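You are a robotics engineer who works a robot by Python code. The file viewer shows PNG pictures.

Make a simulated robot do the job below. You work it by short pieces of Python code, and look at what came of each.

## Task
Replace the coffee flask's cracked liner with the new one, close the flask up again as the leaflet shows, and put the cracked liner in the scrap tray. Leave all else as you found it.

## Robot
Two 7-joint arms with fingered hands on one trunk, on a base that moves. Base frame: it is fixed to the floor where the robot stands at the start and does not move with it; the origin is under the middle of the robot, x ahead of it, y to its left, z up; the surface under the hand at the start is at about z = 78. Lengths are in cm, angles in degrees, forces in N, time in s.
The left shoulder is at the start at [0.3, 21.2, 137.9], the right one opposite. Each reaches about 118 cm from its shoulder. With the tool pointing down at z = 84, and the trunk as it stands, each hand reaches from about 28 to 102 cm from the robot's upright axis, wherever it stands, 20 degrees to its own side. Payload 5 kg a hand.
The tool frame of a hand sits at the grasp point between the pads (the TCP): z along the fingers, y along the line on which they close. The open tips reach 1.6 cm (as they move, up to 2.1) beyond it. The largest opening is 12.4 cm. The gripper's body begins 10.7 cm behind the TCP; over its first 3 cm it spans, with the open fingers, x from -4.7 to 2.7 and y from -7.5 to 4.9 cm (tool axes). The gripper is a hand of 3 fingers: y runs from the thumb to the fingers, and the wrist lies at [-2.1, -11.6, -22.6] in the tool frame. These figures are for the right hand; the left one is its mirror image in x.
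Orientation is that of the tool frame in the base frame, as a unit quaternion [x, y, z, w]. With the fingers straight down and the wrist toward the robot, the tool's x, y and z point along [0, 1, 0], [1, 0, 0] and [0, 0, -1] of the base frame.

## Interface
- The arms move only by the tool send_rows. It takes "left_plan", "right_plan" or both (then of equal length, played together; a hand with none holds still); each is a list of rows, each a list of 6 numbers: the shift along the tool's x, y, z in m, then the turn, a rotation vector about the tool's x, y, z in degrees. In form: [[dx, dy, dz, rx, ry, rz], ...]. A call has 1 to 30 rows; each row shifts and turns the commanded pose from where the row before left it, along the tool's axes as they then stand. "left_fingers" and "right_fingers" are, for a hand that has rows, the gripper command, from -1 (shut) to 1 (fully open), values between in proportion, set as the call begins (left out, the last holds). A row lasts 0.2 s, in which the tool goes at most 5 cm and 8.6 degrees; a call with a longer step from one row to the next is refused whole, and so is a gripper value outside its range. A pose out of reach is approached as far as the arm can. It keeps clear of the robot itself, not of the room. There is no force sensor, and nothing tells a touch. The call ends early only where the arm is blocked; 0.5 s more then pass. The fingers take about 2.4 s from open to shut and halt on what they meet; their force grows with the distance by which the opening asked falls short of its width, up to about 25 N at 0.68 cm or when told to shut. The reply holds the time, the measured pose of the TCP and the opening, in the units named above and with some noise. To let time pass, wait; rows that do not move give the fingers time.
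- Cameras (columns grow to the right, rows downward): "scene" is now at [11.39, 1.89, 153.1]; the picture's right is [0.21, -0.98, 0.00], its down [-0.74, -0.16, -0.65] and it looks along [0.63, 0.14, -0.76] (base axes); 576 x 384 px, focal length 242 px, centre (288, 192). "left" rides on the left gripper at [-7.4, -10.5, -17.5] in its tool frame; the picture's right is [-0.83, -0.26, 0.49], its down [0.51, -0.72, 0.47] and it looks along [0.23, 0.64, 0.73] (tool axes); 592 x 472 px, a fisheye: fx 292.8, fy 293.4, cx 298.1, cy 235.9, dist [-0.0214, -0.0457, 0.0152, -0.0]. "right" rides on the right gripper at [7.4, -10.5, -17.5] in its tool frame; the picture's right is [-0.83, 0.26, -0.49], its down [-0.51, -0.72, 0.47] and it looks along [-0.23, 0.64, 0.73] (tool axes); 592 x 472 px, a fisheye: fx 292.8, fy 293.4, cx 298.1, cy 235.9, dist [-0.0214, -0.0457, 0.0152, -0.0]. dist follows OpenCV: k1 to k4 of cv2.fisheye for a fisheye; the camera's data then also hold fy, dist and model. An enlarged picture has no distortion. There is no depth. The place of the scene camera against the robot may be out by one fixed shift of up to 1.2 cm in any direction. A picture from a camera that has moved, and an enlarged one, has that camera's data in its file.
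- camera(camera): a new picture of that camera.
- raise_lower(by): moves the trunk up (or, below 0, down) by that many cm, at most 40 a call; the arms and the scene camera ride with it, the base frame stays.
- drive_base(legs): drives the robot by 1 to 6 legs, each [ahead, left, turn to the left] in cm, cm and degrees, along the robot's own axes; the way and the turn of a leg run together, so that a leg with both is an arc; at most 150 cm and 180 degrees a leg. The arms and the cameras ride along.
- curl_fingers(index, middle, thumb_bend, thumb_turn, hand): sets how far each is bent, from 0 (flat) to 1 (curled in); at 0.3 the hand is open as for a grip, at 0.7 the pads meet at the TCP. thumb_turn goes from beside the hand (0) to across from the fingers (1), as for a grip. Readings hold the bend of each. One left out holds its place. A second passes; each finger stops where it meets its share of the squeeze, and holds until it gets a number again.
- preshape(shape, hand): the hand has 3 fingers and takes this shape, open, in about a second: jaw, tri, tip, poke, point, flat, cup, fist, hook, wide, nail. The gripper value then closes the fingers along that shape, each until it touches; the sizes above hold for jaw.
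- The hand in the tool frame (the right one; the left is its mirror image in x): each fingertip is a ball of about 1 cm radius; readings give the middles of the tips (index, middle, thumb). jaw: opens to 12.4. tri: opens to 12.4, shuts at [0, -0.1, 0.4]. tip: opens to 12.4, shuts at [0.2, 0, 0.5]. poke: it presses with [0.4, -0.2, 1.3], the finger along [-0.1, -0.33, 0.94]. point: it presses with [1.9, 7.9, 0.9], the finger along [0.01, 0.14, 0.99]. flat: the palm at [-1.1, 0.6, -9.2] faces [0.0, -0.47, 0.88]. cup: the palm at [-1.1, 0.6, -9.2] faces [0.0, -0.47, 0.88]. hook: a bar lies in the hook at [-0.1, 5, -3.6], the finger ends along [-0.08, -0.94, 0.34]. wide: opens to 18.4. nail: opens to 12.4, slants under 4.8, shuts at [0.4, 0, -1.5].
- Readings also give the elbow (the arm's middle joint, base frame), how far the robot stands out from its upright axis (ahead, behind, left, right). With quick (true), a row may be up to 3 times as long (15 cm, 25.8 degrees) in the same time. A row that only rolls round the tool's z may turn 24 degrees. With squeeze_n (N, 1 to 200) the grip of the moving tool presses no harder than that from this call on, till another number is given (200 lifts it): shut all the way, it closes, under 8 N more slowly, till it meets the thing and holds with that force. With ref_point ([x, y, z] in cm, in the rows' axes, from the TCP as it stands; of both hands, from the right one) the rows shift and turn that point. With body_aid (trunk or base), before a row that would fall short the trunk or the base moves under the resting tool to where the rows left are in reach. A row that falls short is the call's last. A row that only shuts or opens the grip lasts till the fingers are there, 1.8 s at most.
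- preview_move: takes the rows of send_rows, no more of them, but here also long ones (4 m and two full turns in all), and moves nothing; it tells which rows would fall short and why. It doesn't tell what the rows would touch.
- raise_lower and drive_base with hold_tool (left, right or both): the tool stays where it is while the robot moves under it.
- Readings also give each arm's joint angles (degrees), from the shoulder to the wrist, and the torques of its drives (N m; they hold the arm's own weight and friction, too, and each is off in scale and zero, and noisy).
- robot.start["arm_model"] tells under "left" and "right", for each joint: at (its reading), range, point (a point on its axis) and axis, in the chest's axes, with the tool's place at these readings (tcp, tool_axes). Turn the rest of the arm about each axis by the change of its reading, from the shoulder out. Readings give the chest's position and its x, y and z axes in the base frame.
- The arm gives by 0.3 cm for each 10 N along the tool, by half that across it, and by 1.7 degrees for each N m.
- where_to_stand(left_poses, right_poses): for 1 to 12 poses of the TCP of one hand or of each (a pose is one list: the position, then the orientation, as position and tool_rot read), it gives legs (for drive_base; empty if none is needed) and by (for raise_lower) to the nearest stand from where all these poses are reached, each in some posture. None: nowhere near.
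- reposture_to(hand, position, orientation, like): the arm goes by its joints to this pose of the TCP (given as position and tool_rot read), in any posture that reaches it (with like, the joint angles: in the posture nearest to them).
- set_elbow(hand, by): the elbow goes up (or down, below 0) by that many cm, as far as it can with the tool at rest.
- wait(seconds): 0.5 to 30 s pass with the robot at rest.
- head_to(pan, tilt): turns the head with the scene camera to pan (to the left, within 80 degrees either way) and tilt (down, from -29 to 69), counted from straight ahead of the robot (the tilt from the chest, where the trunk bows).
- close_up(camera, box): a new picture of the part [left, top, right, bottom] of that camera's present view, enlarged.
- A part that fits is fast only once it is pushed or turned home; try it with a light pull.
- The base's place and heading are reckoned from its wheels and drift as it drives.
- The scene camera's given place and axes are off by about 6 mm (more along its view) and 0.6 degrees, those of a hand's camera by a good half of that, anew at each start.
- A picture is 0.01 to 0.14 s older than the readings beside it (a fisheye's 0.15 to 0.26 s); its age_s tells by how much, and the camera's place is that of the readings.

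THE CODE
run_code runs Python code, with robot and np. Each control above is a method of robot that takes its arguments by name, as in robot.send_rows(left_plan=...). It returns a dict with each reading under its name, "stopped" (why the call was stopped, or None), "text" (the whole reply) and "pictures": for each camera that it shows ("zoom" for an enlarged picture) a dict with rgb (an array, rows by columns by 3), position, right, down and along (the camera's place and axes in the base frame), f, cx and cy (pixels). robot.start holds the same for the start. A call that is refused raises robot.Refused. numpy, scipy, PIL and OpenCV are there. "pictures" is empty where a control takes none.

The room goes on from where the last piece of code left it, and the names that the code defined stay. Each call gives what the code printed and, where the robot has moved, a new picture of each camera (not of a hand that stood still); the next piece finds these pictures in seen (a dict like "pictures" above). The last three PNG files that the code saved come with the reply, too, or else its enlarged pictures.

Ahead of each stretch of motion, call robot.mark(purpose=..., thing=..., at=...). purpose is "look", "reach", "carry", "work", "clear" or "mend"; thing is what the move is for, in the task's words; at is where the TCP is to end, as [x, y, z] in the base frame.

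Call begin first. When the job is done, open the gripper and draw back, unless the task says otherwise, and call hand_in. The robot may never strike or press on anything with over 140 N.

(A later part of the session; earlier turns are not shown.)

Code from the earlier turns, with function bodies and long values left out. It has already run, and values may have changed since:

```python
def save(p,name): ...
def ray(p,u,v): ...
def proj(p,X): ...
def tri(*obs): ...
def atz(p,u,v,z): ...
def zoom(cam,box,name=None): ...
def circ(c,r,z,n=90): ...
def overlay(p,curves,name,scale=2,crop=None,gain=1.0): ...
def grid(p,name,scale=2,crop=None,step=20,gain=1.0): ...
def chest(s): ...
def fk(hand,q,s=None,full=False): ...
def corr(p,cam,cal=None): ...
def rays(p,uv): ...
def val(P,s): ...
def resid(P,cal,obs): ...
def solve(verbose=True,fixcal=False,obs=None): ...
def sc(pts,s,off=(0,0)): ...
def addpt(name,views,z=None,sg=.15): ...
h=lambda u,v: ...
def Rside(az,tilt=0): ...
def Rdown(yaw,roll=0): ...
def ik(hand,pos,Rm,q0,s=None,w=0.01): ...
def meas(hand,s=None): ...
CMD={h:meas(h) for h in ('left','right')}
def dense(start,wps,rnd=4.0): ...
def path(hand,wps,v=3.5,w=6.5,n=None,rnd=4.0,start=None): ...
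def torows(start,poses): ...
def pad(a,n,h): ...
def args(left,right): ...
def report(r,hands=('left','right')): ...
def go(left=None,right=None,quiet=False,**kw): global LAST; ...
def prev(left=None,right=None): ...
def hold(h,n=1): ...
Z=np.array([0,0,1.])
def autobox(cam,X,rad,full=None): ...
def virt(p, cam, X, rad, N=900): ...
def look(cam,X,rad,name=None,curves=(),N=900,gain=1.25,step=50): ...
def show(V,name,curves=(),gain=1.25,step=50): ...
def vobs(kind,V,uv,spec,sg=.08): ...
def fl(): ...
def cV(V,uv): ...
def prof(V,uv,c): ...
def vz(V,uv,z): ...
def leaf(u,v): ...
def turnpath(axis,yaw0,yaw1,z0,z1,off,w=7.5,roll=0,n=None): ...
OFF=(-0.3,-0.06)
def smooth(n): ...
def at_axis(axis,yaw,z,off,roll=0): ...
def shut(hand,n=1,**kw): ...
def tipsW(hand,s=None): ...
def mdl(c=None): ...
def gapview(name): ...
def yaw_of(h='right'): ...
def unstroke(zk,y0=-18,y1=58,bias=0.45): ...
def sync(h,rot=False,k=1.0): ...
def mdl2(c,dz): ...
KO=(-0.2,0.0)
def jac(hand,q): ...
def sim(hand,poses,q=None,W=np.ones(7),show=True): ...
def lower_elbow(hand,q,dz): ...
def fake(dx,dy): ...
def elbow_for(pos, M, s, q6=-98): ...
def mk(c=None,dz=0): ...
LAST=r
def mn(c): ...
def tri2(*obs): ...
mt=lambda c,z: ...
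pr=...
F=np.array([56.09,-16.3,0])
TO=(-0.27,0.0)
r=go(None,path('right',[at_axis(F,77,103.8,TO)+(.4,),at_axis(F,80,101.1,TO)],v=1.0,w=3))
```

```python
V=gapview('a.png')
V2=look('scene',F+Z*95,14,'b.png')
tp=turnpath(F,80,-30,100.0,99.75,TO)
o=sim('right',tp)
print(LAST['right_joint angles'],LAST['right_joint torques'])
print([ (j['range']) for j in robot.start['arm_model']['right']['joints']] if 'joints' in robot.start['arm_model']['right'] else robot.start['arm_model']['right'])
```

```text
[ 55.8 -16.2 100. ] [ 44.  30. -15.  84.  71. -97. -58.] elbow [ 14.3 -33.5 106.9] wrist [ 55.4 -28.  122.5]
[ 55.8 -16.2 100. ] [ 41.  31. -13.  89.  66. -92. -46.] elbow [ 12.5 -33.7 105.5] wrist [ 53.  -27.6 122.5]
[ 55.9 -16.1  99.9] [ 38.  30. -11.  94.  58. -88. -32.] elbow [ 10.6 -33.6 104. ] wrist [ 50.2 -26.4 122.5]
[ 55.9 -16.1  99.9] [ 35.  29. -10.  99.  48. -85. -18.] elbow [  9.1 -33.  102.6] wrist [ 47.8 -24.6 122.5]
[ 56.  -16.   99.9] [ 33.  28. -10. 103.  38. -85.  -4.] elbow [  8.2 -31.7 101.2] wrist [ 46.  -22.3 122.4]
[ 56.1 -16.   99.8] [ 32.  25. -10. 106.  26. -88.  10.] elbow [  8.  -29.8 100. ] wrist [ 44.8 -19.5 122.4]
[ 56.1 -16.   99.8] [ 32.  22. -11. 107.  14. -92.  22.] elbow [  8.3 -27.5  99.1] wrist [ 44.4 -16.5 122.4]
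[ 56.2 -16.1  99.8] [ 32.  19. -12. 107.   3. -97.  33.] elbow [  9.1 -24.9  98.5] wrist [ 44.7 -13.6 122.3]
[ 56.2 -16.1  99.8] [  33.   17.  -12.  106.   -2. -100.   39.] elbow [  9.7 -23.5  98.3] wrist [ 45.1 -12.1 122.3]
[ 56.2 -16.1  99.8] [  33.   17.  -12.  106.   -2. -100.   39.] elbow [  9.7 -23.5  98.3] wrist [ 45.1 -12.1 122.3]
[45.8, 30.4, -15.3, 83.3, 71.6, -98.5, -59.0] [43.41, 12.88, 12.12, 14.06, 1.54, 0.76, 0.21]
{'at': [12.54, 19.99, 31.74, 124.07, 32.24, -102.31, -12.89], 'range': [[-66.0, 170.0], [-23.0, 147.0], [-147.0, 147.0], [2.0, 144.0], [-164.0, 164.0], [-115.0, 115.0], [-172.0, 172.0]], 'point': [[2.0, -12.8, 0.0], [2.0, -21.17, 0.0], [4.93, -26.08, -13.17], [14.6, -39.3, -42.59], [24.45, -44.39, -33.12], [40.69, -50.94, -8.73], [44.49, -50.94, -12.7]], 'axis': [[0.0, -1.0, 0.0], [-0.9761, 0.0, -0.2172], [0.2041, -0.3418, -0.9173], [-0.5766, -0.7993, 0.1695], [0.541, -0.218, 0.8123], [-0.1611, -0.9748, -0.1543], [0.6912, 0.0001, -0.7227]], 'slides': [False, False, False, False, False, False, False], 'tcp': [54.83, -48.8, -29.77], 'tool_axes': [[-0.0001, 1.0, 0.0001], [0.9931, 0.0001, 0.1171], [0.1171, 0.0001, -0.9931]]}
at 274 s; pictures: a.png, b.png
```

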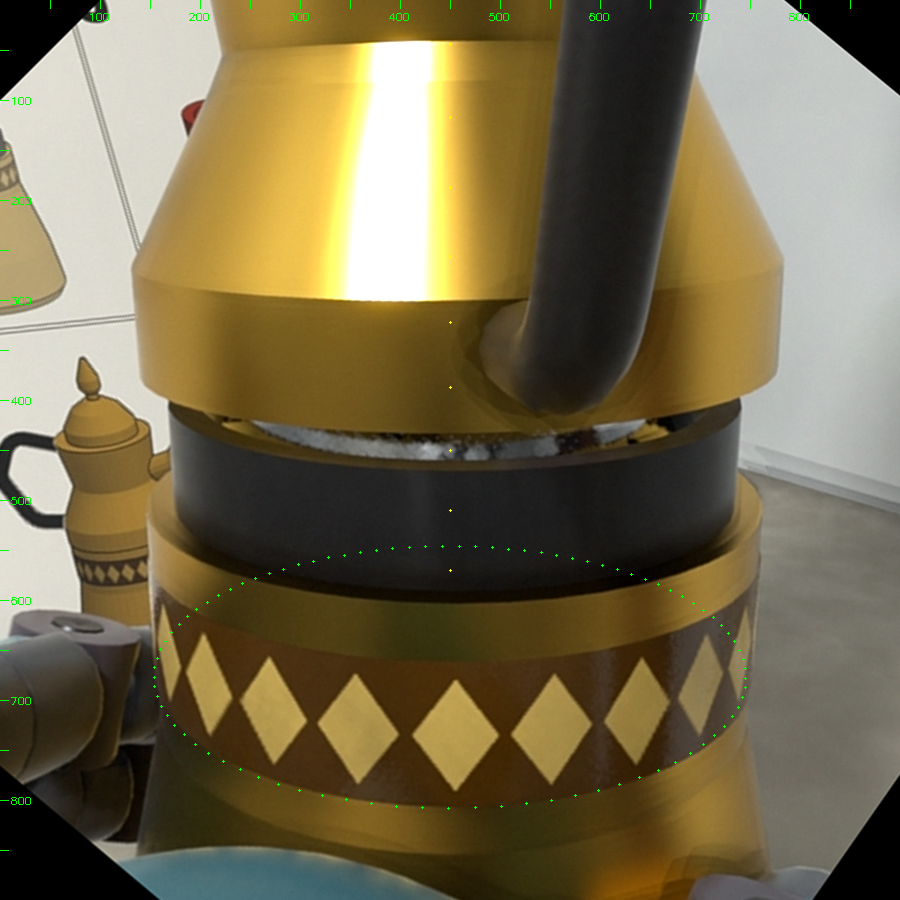

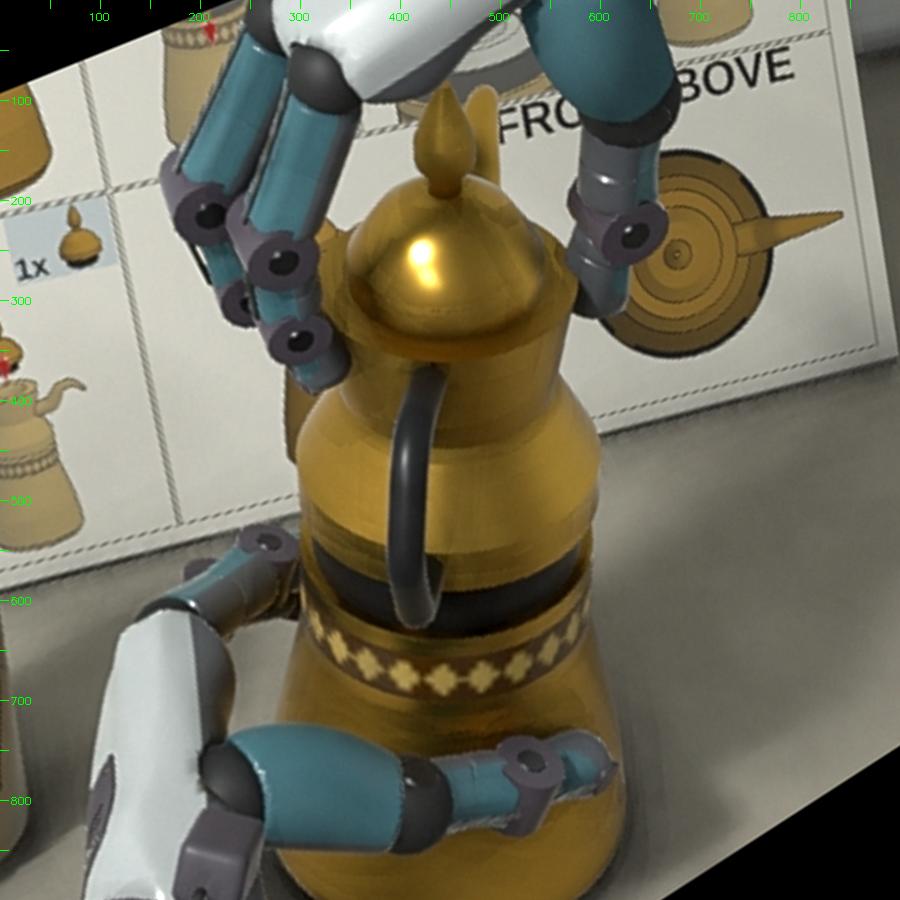

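```python
robot.mark(purpose='carry',thing='upper part',at=[55.8,-16.25,100.0])
ps=[at_axis(F,80,z,TO) for z in (100.85,100.55,100.25,100.05,99.95)]
r=go(None,ps)
V=gapview('a.png')
report(r,['left'])
```

```text
t 275.5 stopped None
right [ 55.93 -16.21 100.28] err [0.11 0.04 0.33] [ 0.1 -0.   0. ] w 6.31 elbow [14.9, -33.45, 107.24] q [45.2, 30.3, -15.3, 82.9, 71.5, -97.8, -59.8] 
   tq [38.2, 13.91, 10.08, 10.59, -0.22, 1.14, -0.06] tips [[0.95, 3.97, 0.43], [-1.53, 3.95, 0.52], [0.14, -4.6, 0.35]]
t 275.5 stopped None
left [ 56.23 -16.96  85.29] err [ 0.24 -0.04  0.07] [-0.1  0.  -0.1] w 10.04 elbow [2.92, 26.26, 93.68] q [24.1, -5.2, -31.8, 71.3, 48.2, -14.9, 36.3] 
   tq [24.95, -17.66, -1.32, 17.46, -0.3, 0.56, -0.2] tips [[-0.9, 5.72, 0.43], [1.51, 6.52, 0.5], [-0.15, -5.7, 0.47]]
at 275 s; pictures: scene, right, a.png
```

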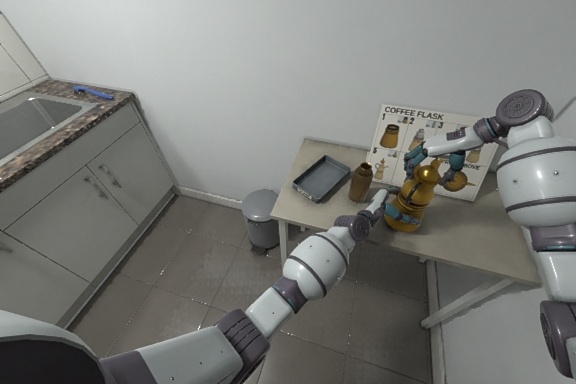

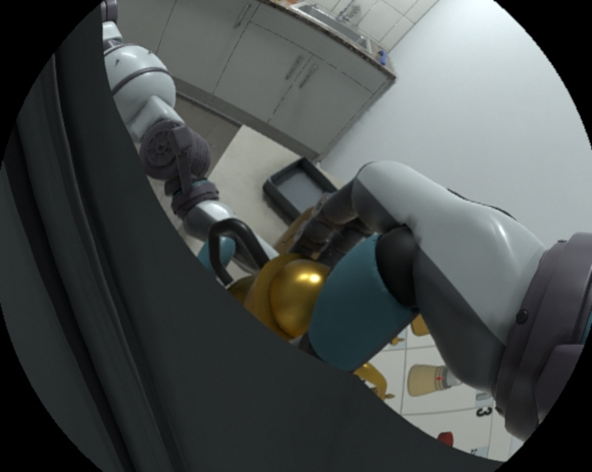

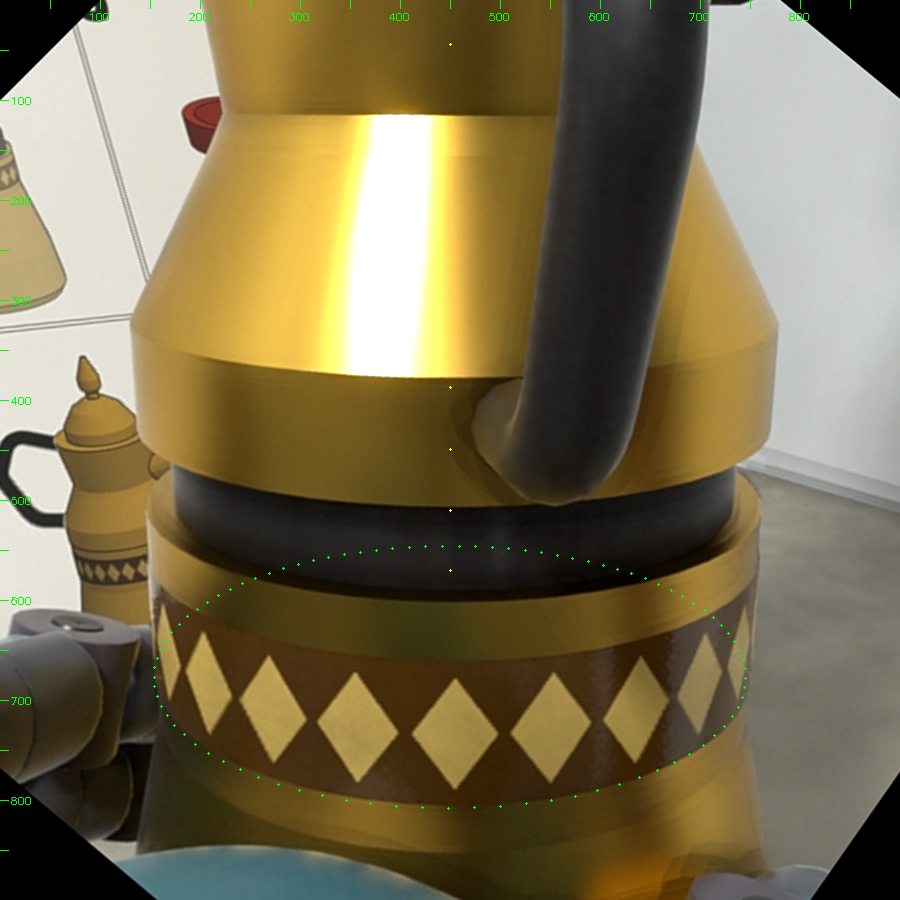

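```python
robot.mark(purpose='work',thing='upper part',at=[56.2,-16.1,99.9])
tp=turnpath(F,80,-30,100.02,99.9,TO)
print(prev(None,tp))
r=go(None,tp)
V=gapview('a.png')
report(r,['left'])
```

```text
every row is in reach
right fingertips at the last pose, as now bent (base frame): [[60.3, -17.3, 99.3], [59.1, -19.3, 99.3], [52.4, -13.7, 99.4]]
None
t 279.1 stopped None
right [ 56.38 -16.08 100.17] err [ 0.16 -0.01  0.27] [ 0.2 -0.1  0.2] w 6.28 elbow [9.76, -23.2, 98.49] q [33.2, 17.0, -11.6, 106.4, -1.7, -100.0, 37.9] 
   tq [31.42, 7.22, 5.89, 12.98, -0.11, 0.45, 0.11] tips [[0.95, 3.97, 0.43], [-1.49, 4.05, 0.51], [0.0, -4.63, 0.31]]
t 279.1 stopped None
left [ 56.2  -16.93  85.3 ] err [ 0.21 -0.01  0.08] [-0.  -0.  -0.2] w 9.85 elbow [3.36, 26.03, 93.4] q [24.0, -5.2, -31.8, 71.5, 48.2, -14.7, 36.2] 
   tq [26.47, -16.82, 1.12, 16.15, -0.53, 0.77, -0.19] tips [[-0.9, 5.72, 0.43], [1.6, 6.32, 0.51], [-0.15, -5.7, 0.47]]
at 279 s; pictures: scene, right, a.png
```

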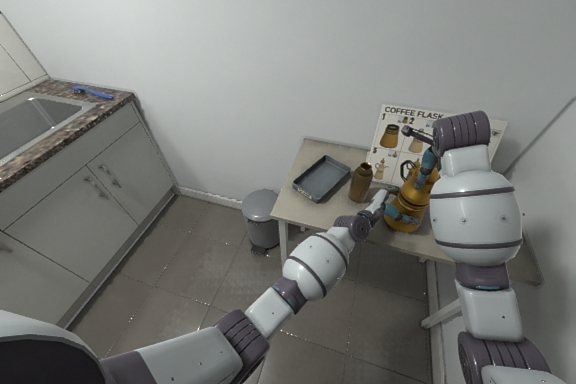

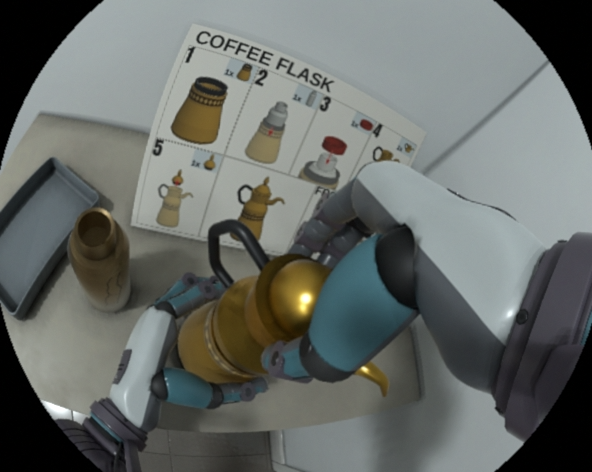

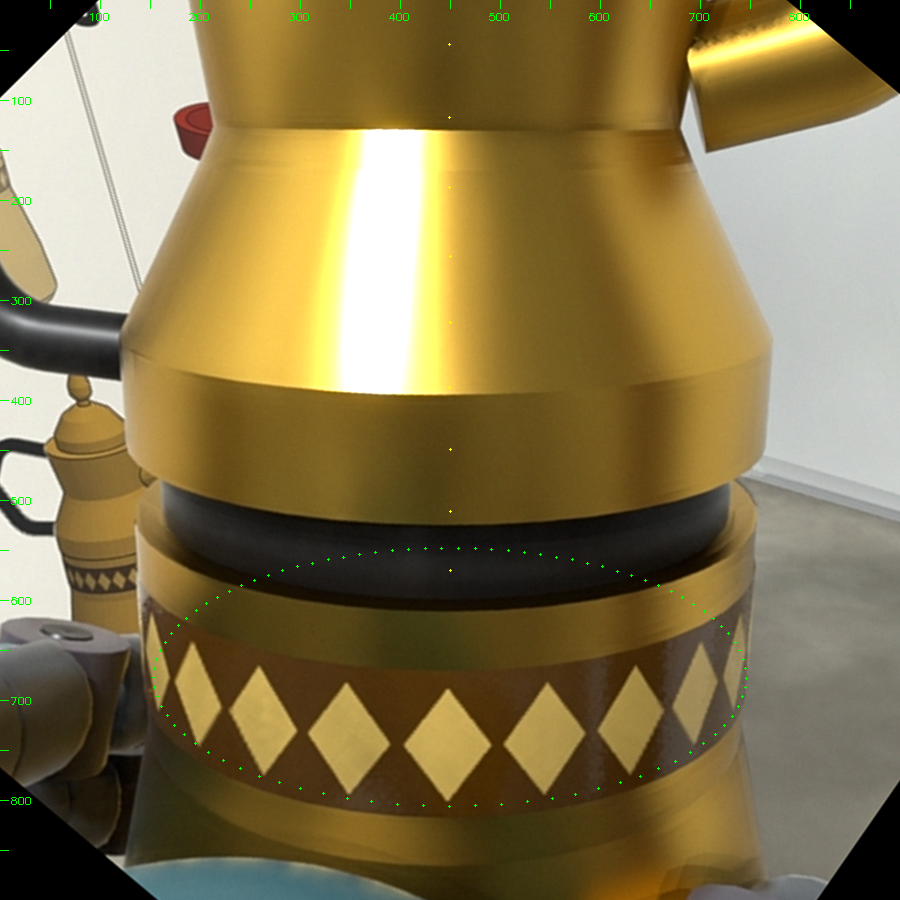

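```python
def radial(az,rz,c=None):
    c=F if c is None else c
    a=np.radians(az);return np.array([[c[0]+r*np.cos(a),c[1]+r*np.sin(a),z] for r,z in rz])
grid=[(r,z) for r in range(0,12) for z in range(90,110)]
V=look('left',F+Z*99+np.array([3,2,0]),12,'a.png',[radial(30,grid)],gain=1.3)
V2=look('right',F+Z*98,14,'b.png',[radial(30,[(r,101) for r in range(0,11)])],gain=1.3)
```

```text
at 279 s; pictures: a.png, b.png
```

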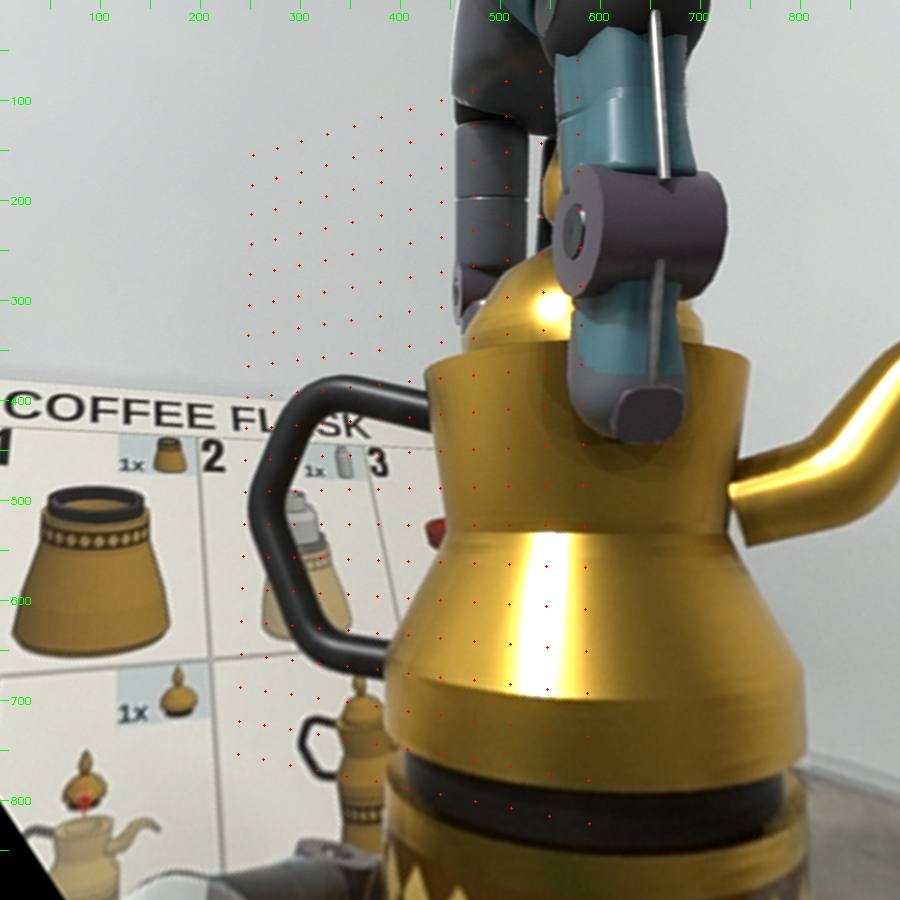

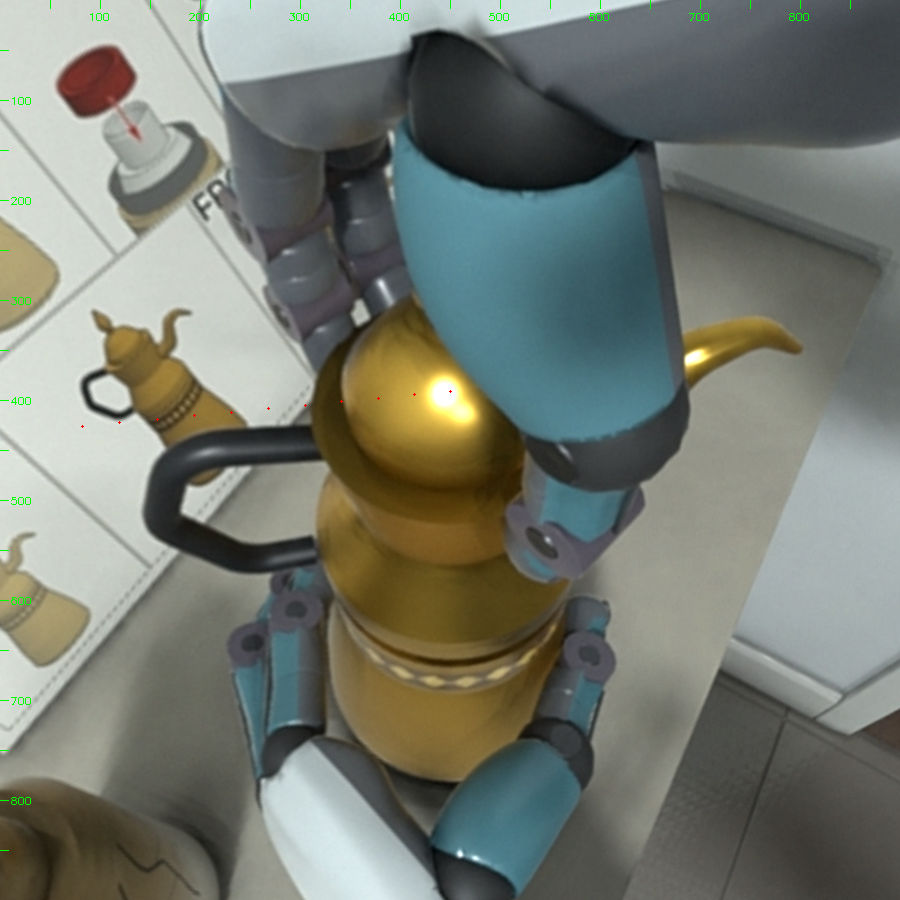

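```python
for a,b in [((266,505),(160,513)),((330,393),(195,452)),((325,645),(240,560)),((425,411),(310,443))]:
    X=tri2((V,a),(V2,b));d=X[:2]-F[:2];print(X,np.hypot(*d).round(2),np.degrees(np.arctan2(d[1],d[0])).round(1))
def planept(V,uv,az,c):
    o,d=cV(V,uv);n=np.array([-np.sin(np.radians(az)),np.cos(np.radians(az)),0]);u=np.array([np.cos(np.radians(az)),np.sin(np.radians(az)),0])
    out=[]
    for k in d:
        t=((np.array([c[0],c[1],0])-o)@n)/(k@n);X=o+t*k;out.append((round(float((X-np.array([c[0],c[1],0]))@u),2),round(float(X[2]),2)))
    return out
for az in (35,40): print(az,planept(V,[(425,394),(425,428),(340,375),(340,410),(295,400),(248,505),(285,505),(426,368),(750,362),(585,360)],az,F))
print(meas('right'),tipsW('right'))
V3=look('left',F+Z*100+np.array([-4,-3,0]),12,'a.png',[circ(F,3.9,100.7),circ(F,4.9,90.9)],gain=1.3)
```

```text
[ 63.37 -10.88  97.58] 9.08 36.7
[ 61.67 -11.94 100.69] 7.08 38.0
[ 62.04 -11.93  93.68] 7.38 36.3
[ 59.3  -13.7  100.04] 4.13 39.0
35 [(4.31, 100.54), (4.3, 99.61), (6.98, 101.26), (6.96, 100.25), (8.49, 100.63), (10.09, 97.58), (8.77, 97.57), (4.28, 101.25), (-3.88, 100.76), (-0.08, 101.12)]
40 [(4.15, 100.48), (4.15, 99.57), (6.65, 101.13), (6.64, 100.16), (8.04, 100.5), (9.48, 97.56), (8.29, 97.55), (4.13, 101.17), (-3.89, 100.82), (-0.08, 101.12)]
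(array([ 56.38, -16.08, 100.17]), array([[ 0.49760366,  0.86740103,  0.00245989],
       [ 0.86739303, -0.49760966,  0.00373687],
       [ 0.00446543,  0.00027421, -0.99998999]])) [[ 60.29736332 -17.22988013  99.74533508]
 [ 59.15279927 -19.38582893  99.65446216]
 [ 52.36469579 -13.77490883  99.85873351]]
at 279 s; pictures: a.png
```

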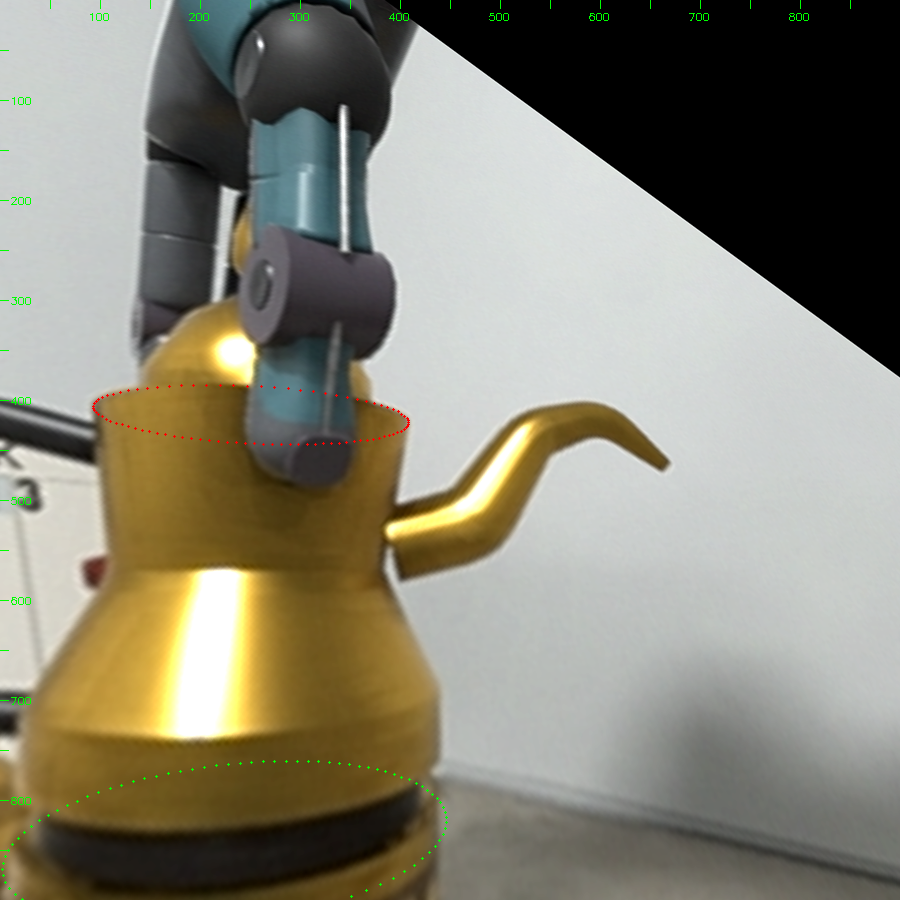

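```python
F=np.array([56.2,-16.15,0.])
def crankpose(az,z,yaw,r0=7.75,sh=0.45):
    a=np.radians(az);M=Rdown(yaw)
    return (np.array([F[0]+r0*np.cos(a),F[1]+r0*np.sin(a),z])+M@np.array([0.2,sh,0]),M)
for yw in (15,30):
    ps=[crankpose(85,99.9,y) for y in np.linspace(-30,yw,8)]+[crankpose(a,99.9-(85-a)/900,yw) for a in np.arange(85,-900,-18)]
    o=sim('right',ps,show=False);Q=np.array([a[0] for a in o]);E=np.array([a[1] for a in o]);W=np.array([a[2] for a in o])
    print(yw,Q[8:].min(0).round(0),Q[8:].max(0).round(0),E.min(0).round(1),E.max(0).round(1),W.min(0).round(1),W.max(0).round(1))
```

```text
15 [ 24.  21. -16.  90.  27. -89.  -4.] [ 41.  32.  -4. 116.  38. -81.   9.] [  1.7 -35.4  98.3] [ 14.5 -18.8 103.7] [ 38.2 -28.6 121.4] [ 53.7  -4.5 122.5]
30 [ 25.  23. -16.  86.  39. -87. -19.] [ 43.  35.  -4. 112.  50. -81.  -5.] [  2.3 -37.   98.3] [ 15.2 -18.8 105.2] [ 39.8 -31.1 121.4] [ 55.3  -4.5 122.5]
at 279 s; pictures: none, as the robot has not moved
```

```python
CY=20
st=crankpose(88,99.9,CY)
robot.mark(purpose='reach',thing='handle of the upper part',at=list(st[0].round(1)))
p0=at_axis(F,-30,100.2,TO)
r=go(None,[p0]*3,right_fingers=0.6,quiet=True);print(r['right_width'])
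if r['right_width']>7.5:
    up=at_axis(F,-30,104.6,TO)
    out=crankpose(88,104.0,CY)
    ps=path('right',[(up[0],up[1],1.5),(out[0],out[1])],v=2.5,w=7)
    r=go(None,ps)
    ps=path('right',[st],n=9)
    r=go(None,ps,right_fingers=-1)
    V=look('left',st[0]+np.array([0,-3,4]),12,'a.png',[circ(F,3.9,100.7)],gain=1.3)
    V2=look('scene',st[0]+np.array([0,-3,2]),15,'b.png',gain=1.3)
```

```text
9.96
t 283.6 stopped None
right [ 56.92  -8.17 103.82] err [ 0.1  -0.11 -0.18] [-0.1  0.1  0.2] w 9.97 elbow [12.31, -26.23, 101.39] q [37.9, 20.9, -13.3, 104.9, 30.7, -91.9, 1.8] 
   tq [35.79, 7.89, 8.65, 13.4, 0.09, 1.41, 0.12] tips [[0.74, 5.93, 0.57], [-1.62, 5.93, 0.55], [0.06, -6.12, 0.35]]
t 285.8 stopped None
right [56.87 -8.2  99.85] err [ 0.05 -0.14 -0.05] [-0.   0.2  0.2] w 4.33 elbow [10.47, -26.21, 99.99] q [35.1, 20.8, -13.8, 103.4, 29.7, -87.7, 0.9] 
   tq [34.78, 8.47, 8.62, 14.26, 0.05, 1.35, 0.14] tips [[0.95, 3.02, 0.43], [-1.51, 2.67, 0.44], [-0.06, -3.48, 0.44]]
at 287 s; pictures: scene, right, a.png, b.png
```

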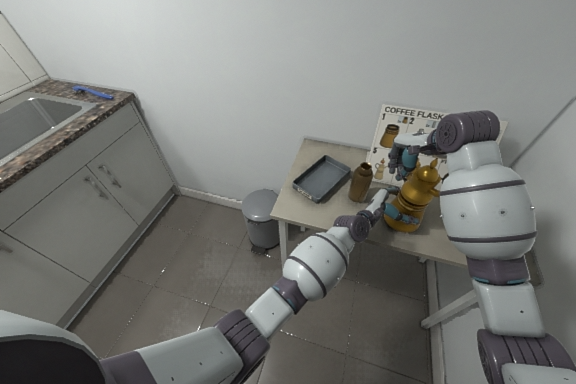

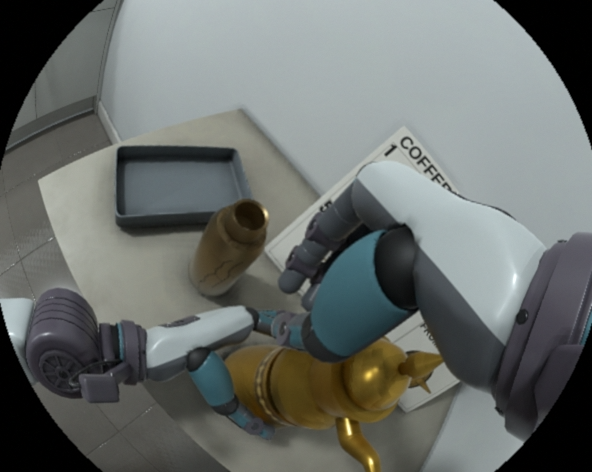

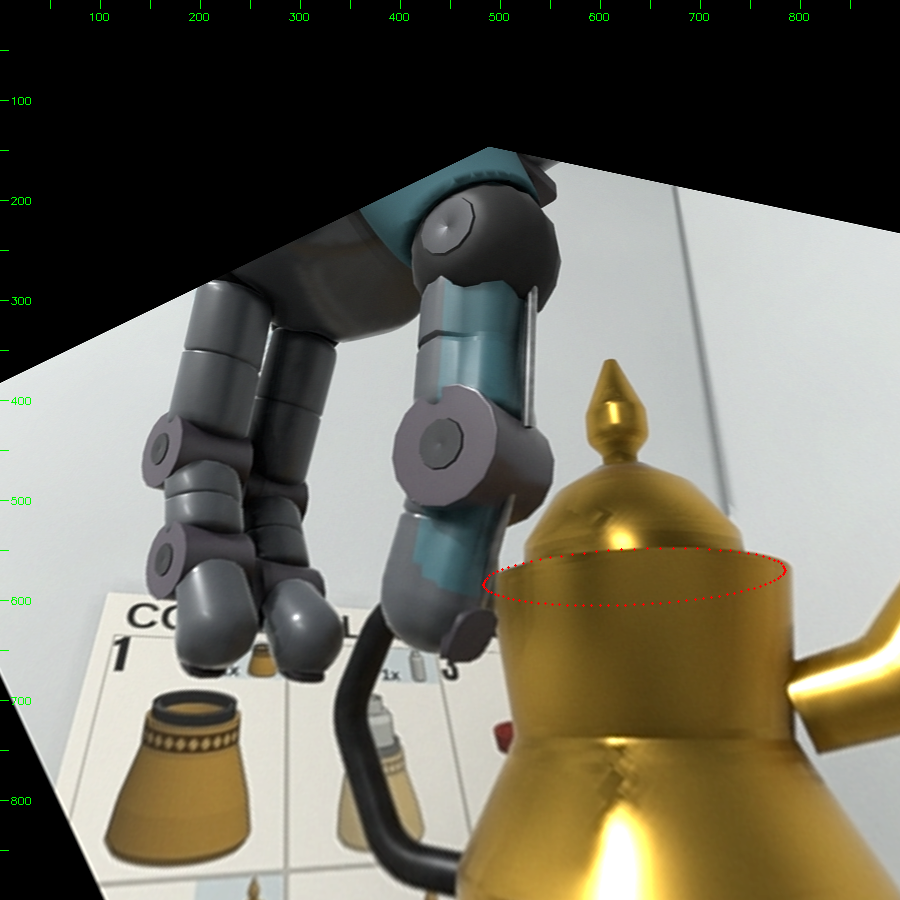

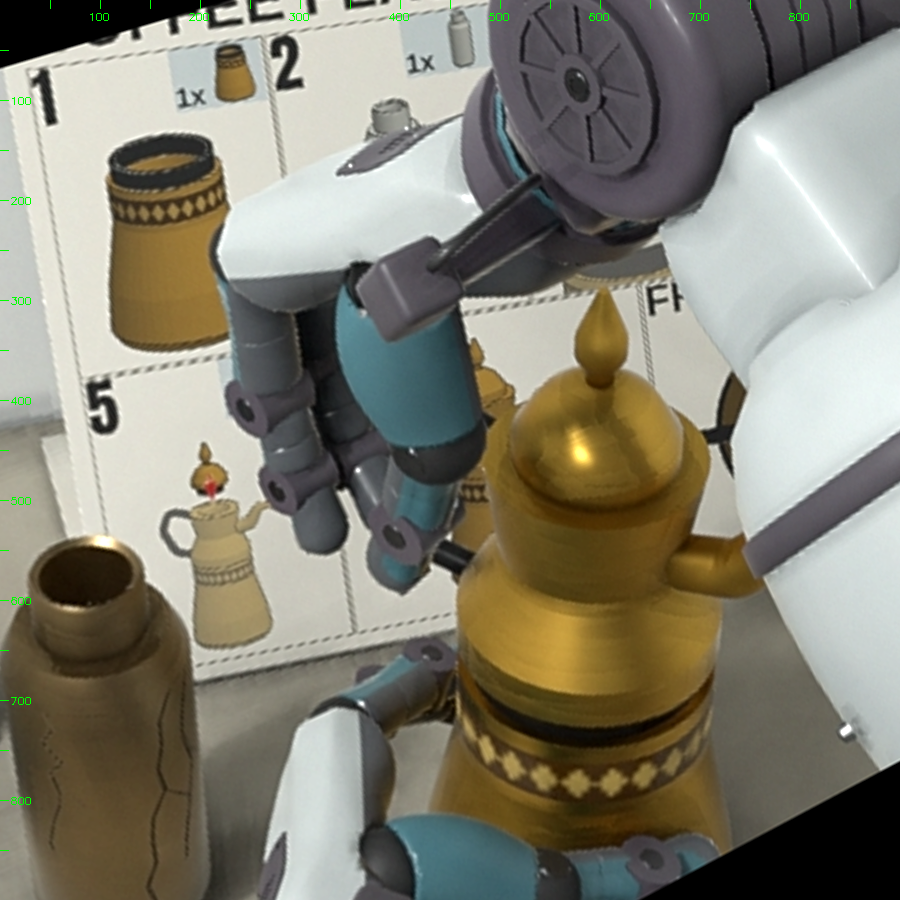

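```python
r=robot.camera(camera='left');print(r['text'][:900])
V=look('left',st[0]+np.array([0,-1,4]),9,'a.png',gain=1.3)
V2=look('scene',st[0]+np.array([0,-1,4]),10,'b.png',gain=1.3)
V3=look('right',st[0]+np.array([0,0,2]),9,'c.png',gain=1.3)
```

```text
taken
at 287 s; pictures: a.png, b.png, c.png
```

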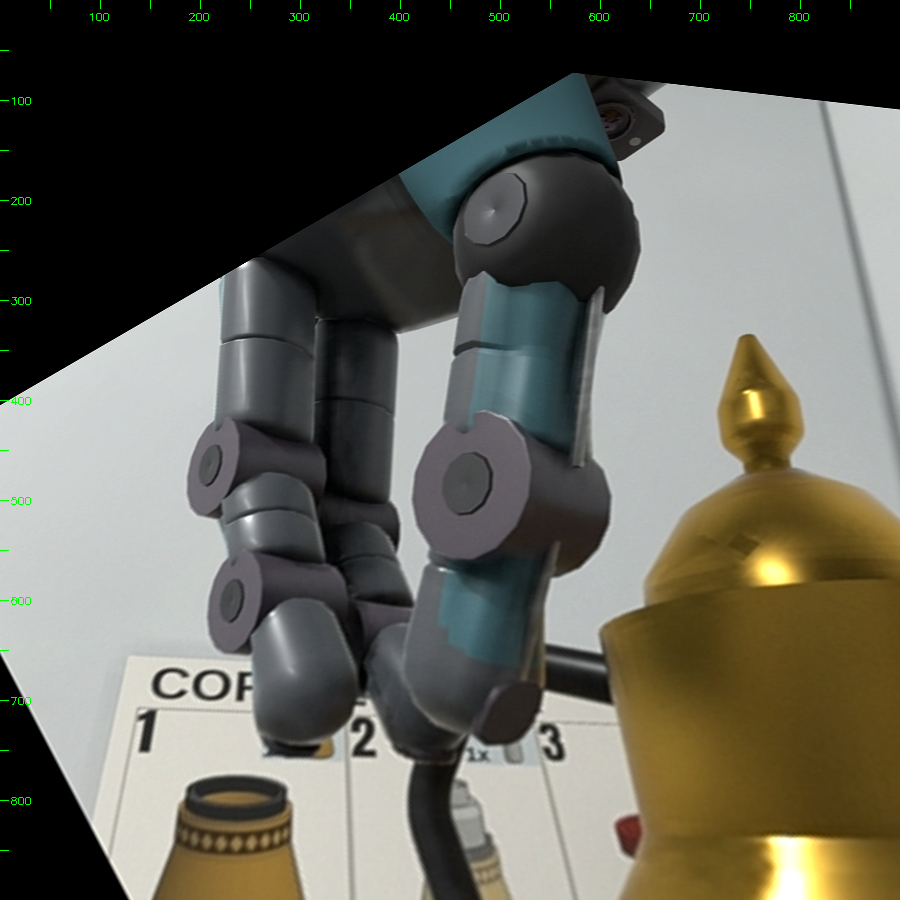

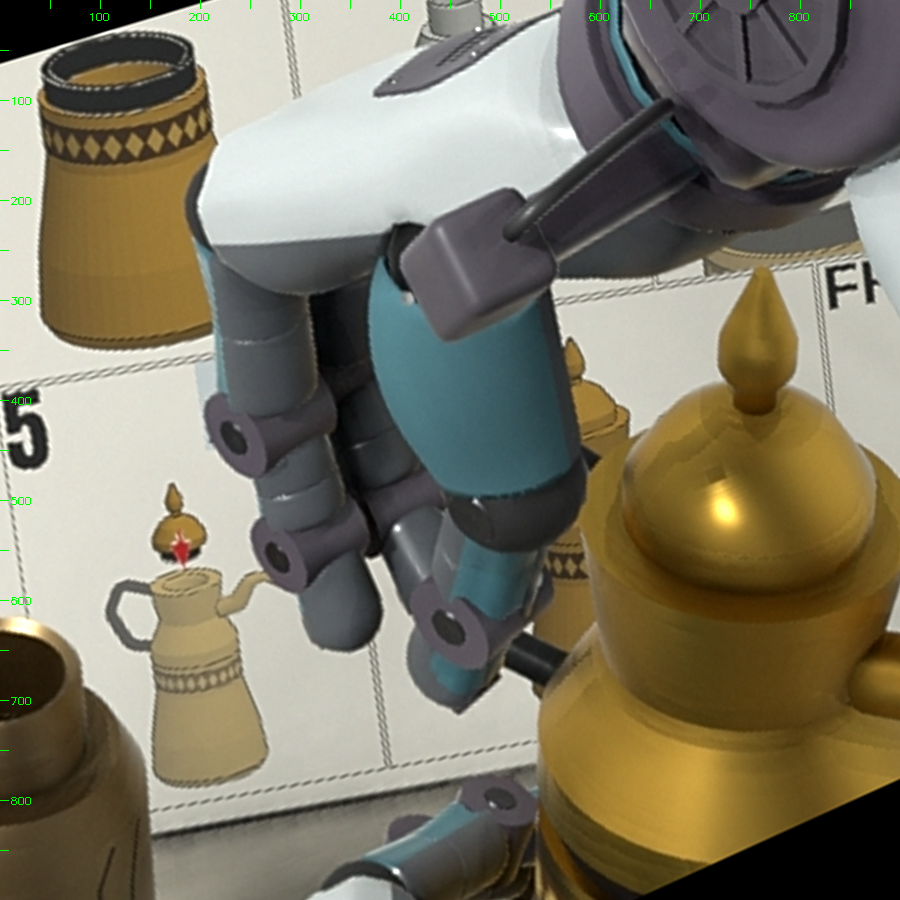

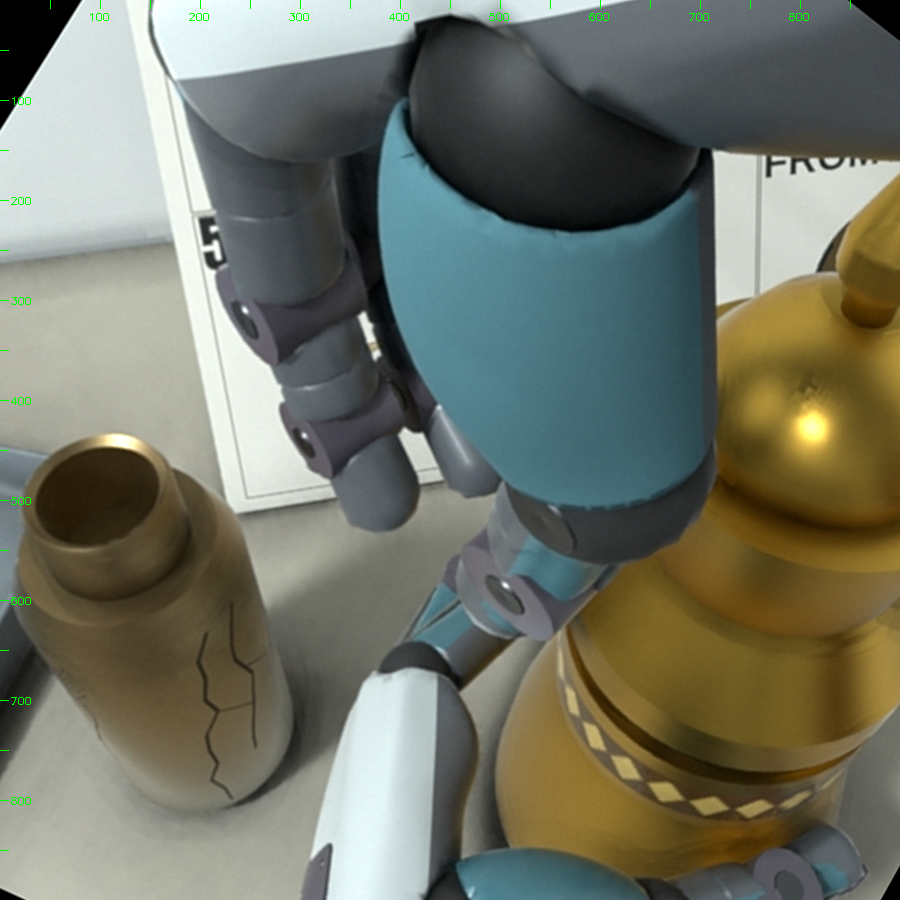

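```python
import time
time.sleep(1.5)
r=robot.camera(camera='left');print([k for k in r.keys()])
V=look('left',st[0]+np.array([0,-1,4]),9,'a.png',gain=1.3)
V2=look('scene',st[0]+np.array([0,-1,4]),10,'b.png',gain=1.3)
```

```text
['stopped', 'text', 'taken', 'pictures']
at 287 s; pictures: a.png, b.png
```

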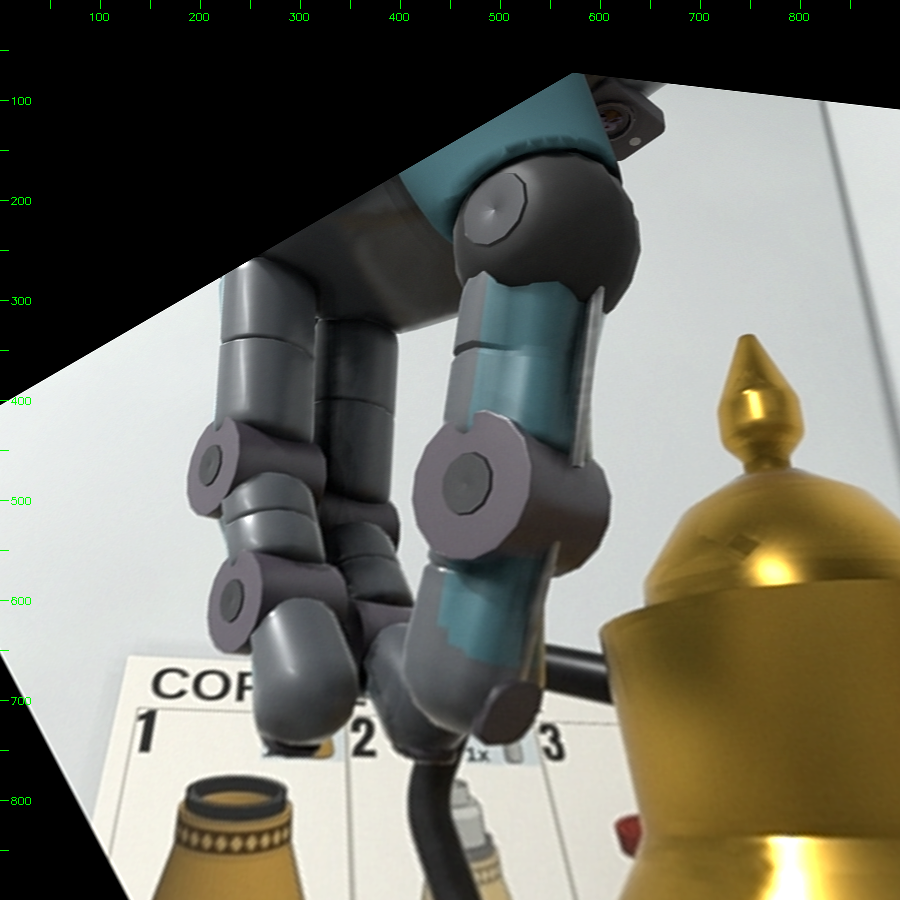

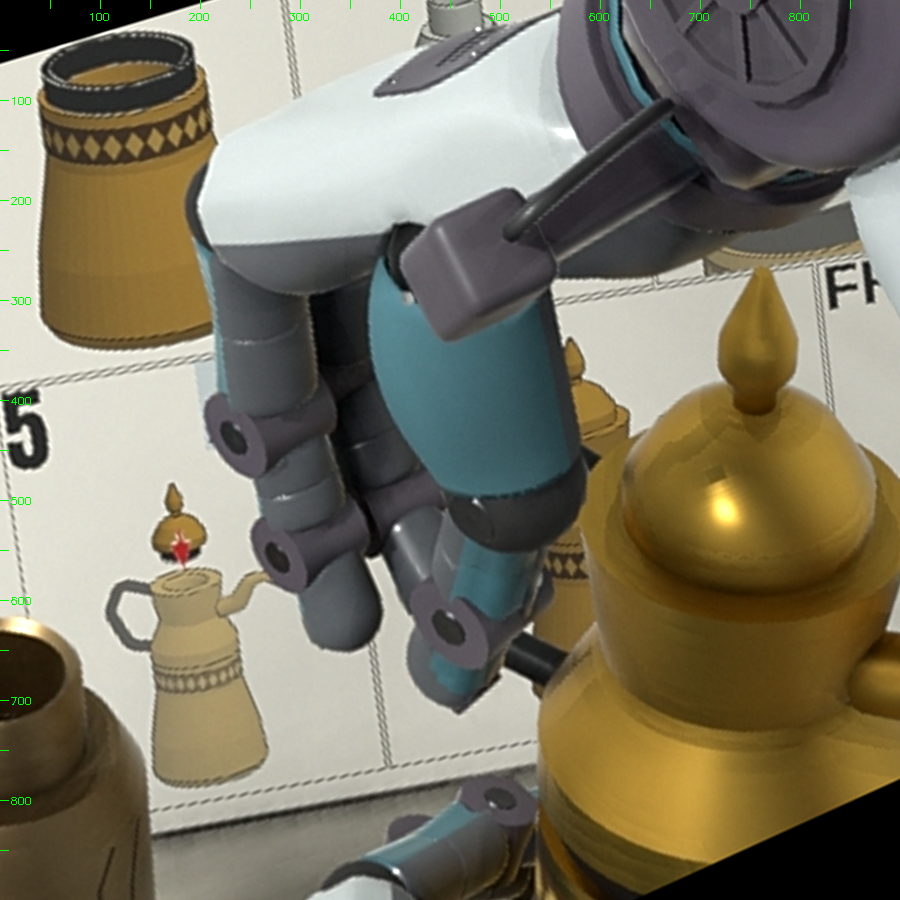

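```python
p,M=meas('right')
for nm,a,b in [('thIP',(468,483),(449,626)),('thMCP',(497,208),(470,517)),('thMCPc',(548,235),(515,500)),('ixDIP',(230,600),(277,553)),('ixPIP',(210,463),(233,437)),('thtip',(467,680),(450,665)),('ixtip',(305,690),(343,612)),('finial top',(748,336),(762,268)),('finial mid',(761,420),(758,345))]:
    X=tri2((V,a),(V2,b));print(nm,X,((X-p)@M).round(2))
print(LAST['text'])
```

```text
thIP [ 53.42  -7.95 101.81] [ 1.43 -3.16 -1.95]
thMCP [ 52.04  -7.92 105.9 ] [ 1.93 -4.45 -6.04]
thMCPc [ 52.3   -8.97 105.86] [ 0.86 -4.57 -6.  ]
ixDIP [ 58.24  -5.31 100.89] [ 2.24  2.28 -1.05]
ixPIP [ 59.01  -4.66 103.84] [ 2.59  3.22 -4.  ]
thtip [55.06 -8.56 99.16] [ 0.29 -1.82  0.7 ]
ixtip [57.62 -6.68 99.24] [1.17 1.23 0.61]
finial top [ 56.05 -16.17 107.59] [-7.19 -3.54 -7.73]
finial mid [ 56.12 -16.23 105.43] [-7.27 -3.49 -5.57]
time: 285.8
left_position: [56.22, -16.91, 85.3]
left_tool_rot: [0.51, 0.607, -0.391, 0.468]
left_width: 9.96
left_shape: jaw
left_bend: [0.39, 0.35, 0.4, 0.98]
left_fingertips: [[-0.9, 5.72, 0.43], [1.52, 6.38, 0.47], [-0.15, -5.7, 0.47]]
left_joint angles: [23.9, -5.3, -31.6, 71.5, 47.9, -14.9, 36.3]
left_joint torques: [24.49, -17.52, -1.09, 16.14, -0.42, 0.66, 0.05]
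left_elbow: [3.24, 25.51, 93.12]
right_position: [56.87, -8.2, 99.85]
right_tool_rot: [0.572, 0.82, -0.001, -0.001]
right_width: 4.33
right_shape: jaw
right_bend: [0.57, 0.59, 0.54, 1.0]
right_fingertips: [[0.95, 3.02, 0.43], [-1.51, 2.67, 0.44], [-0.06, -3.48, 0.44]]
right_joint angles: [35.1, 20.8, -13.8, 103.4, 29.7, -87.7, 0.9]
right_joint torques: [34.78, 8.47, 8.62, 14.26, 0.05, 1.35, 0.14]
right_elbow: [10.47, -26.21, 99.99]
right joints allow a turn about the tool's z of: [120.0, -190.0]
trunk travel left (down, up): [-56.4, 0.0]
robot x, y, heading: [-13.72, 11.02, -0.3]
stands out: [79.0, 26.0, 28.4, 45.7]
chest position: [-15.71, 11.09, 138.06]
chest axes: [[0.9931, -0.0003, -0.1172], [0.0003, 1.0, -0.0001], [0.1172, 0.0001, 0.9931]]
head pan, tilt: [12.2, 49.6]
at 287 s; pictures: none, as the robot has not moved
```

```python
def capsule(a,b,r,n=8): return [(np.array(a)*(1-t)+np.array(b)*t,r) for t in np.linspace(0,1,n)]
S=[]
for dx in (0,-2.45):
    S+=capsule((0.8+dx,1,0.5),(0.85+dx,2.2,-1.1),1.0)+capsule((0.85+dx,2.2,-1.1),(1.1+dx,3.15,-4),1.0)+capsule((1.1+dx,3.15,-4),(1.3+dx,3.4,-9),1.1)
    S+=capsule((0.2+dx,2.2,-1.1),(1.5+dx,2.2,-1.1),1.15)+capsule((0.4+dx,3.15,-4),(1.8+dx,3.15,-4),1.25)
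S+=capsule((0,-1.1,0.4),(0,-2.85,-2),1.15)+capsule((-0.7,-2.85,-2),(0.7,-2.85,-2),1.35)+capsule((0,-2.85,-2),(0.4,-4.5,-6),1.15)+capsule((0.4,-4.5,-6),(0.4,-4.5,-6.1),1.6)+capsule((0.4,-4.4,-7.5),(0.4,-4.3,-12),2.1)
SC=np.array([s[0] for s in S]);SR=np.array([s[1] for s in S])
pz=np.array([93,96.8,100.7,100.75,101.6,102.6,103.6,104.3,104.7,105.4,107.6]);pr=np.array([4.9,3.2,3.9,2.9,2.85,2.45,1.6,0.5,0.6,0.9,0.1])
zz=np.linspace(93,107.6,150);PR=np.c_[np.interp(zz,pz,pr),zz];PR=np.r_[PR,[[3.9,100.7]]]
def clear(pose,dz=0):
    W=pose[0]+SC@pose[1].T;rr=np.hypot(W[:,0]-F[0],W[:,1]-F[1])
    d=np.hypot(rr[:,None]-PR[:,0],W[:,2:3]-(PR[:,1]+dz)).min(1)-SR
    return d.min()
def crankpose(az,z,yaw,r0=8.6,o=(0.3,-0.2)):
    a=np.radians(az);M=Rdown(yaw)
    return (np.array([F[0]+r0*np.cos(a),F[1]+r0*np.sin(a),z])+M@np.array([o[0],o[1],0]),M)
for z in (99.9,99.2,98.6):
  for r0,o in [(8.3,(0.3,-0.2)),(8.6,(0.3,-0.2)),(8.6,(0.3,-0.4)),(8.9,(0.3,-0.2))]:
    print(z,r0,o,np.round([clear(crankpose(a,z,CY,r0,o)) for a in range(20,380,30)],1))
print(clear(CMD['right']))
```

```text
99.9 8.3 (0.3, -0.2) [0.5 0.7 1.9 1.6 0.6 0.6 1.3 0.7 0.8 1.8 1.3 0.4]
99.9 8.6 (0.3, -0.2) [0.7 1.  2.1 1.9 0.9 0.9 1.6 1.  1.1 2.1 1.6 0.6]
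99.9 8.6 (0.3, -0.4) [0.5 0.8 2.1 1.9 1.  1.1 1.8 1.1 1.1 2.  1.5 0.5]
99.9 8.9 (0.3, -0.2) [0.9 1.2 2.4 2.2 1.2 1.2 1.9 1.3 1.4 2.3 1.8 0.9]
99.2 8.3 (0.3, -0.2) [0.1 0.4 1.7 1.6 0.7 0.6 1.3 0.7 0.8 1.8 1.1 0. ]
99.2 8.6 (0.3, -0.2) [0.4 0.7 1.9 1.9 0.9 0.9 1.6 1.  1.1 2.1 1.4 0.3]
99.2 8.6 (0.3, -0.4) [0.2 0.5 1.9 1.9 1.  1.1 1.7 1.2 1.2 2.  1.3 0.2]
99.2 8.9 (0.3, -0.2) [0.7 1.  2.2 2.2 1.2 1.2 1.8 1.3 1.4 2.3 1.6 0.6]
98.6 8.3 (0.3, -0.2) [ 0.   0.3  1.6  1.7  0.8  0.7  1.1  0.7  0.9  1.9  1.  -0. ]
98.6 8.6 (0.3, -0.2) [0.3 0.6 1.9 2.  1.1 1.  1.3 0.9 1.2 2.2 1.3 0.3]
98.6 8.6 (0.3, -0.4) [0.1 0.5 1.9 2.  1.1 1.1 1.5 1.  1.3 2.1 1.3 0.1]
98.6 8.9 (0.3, -0.2) [0.6 0.9 2.2 2.3 1.3 1.2 1.6 1.1 1.4 2.4 1.6 0.5]
1.700524045313081
at 287 s; pictures: none, as the robot has not moved
```

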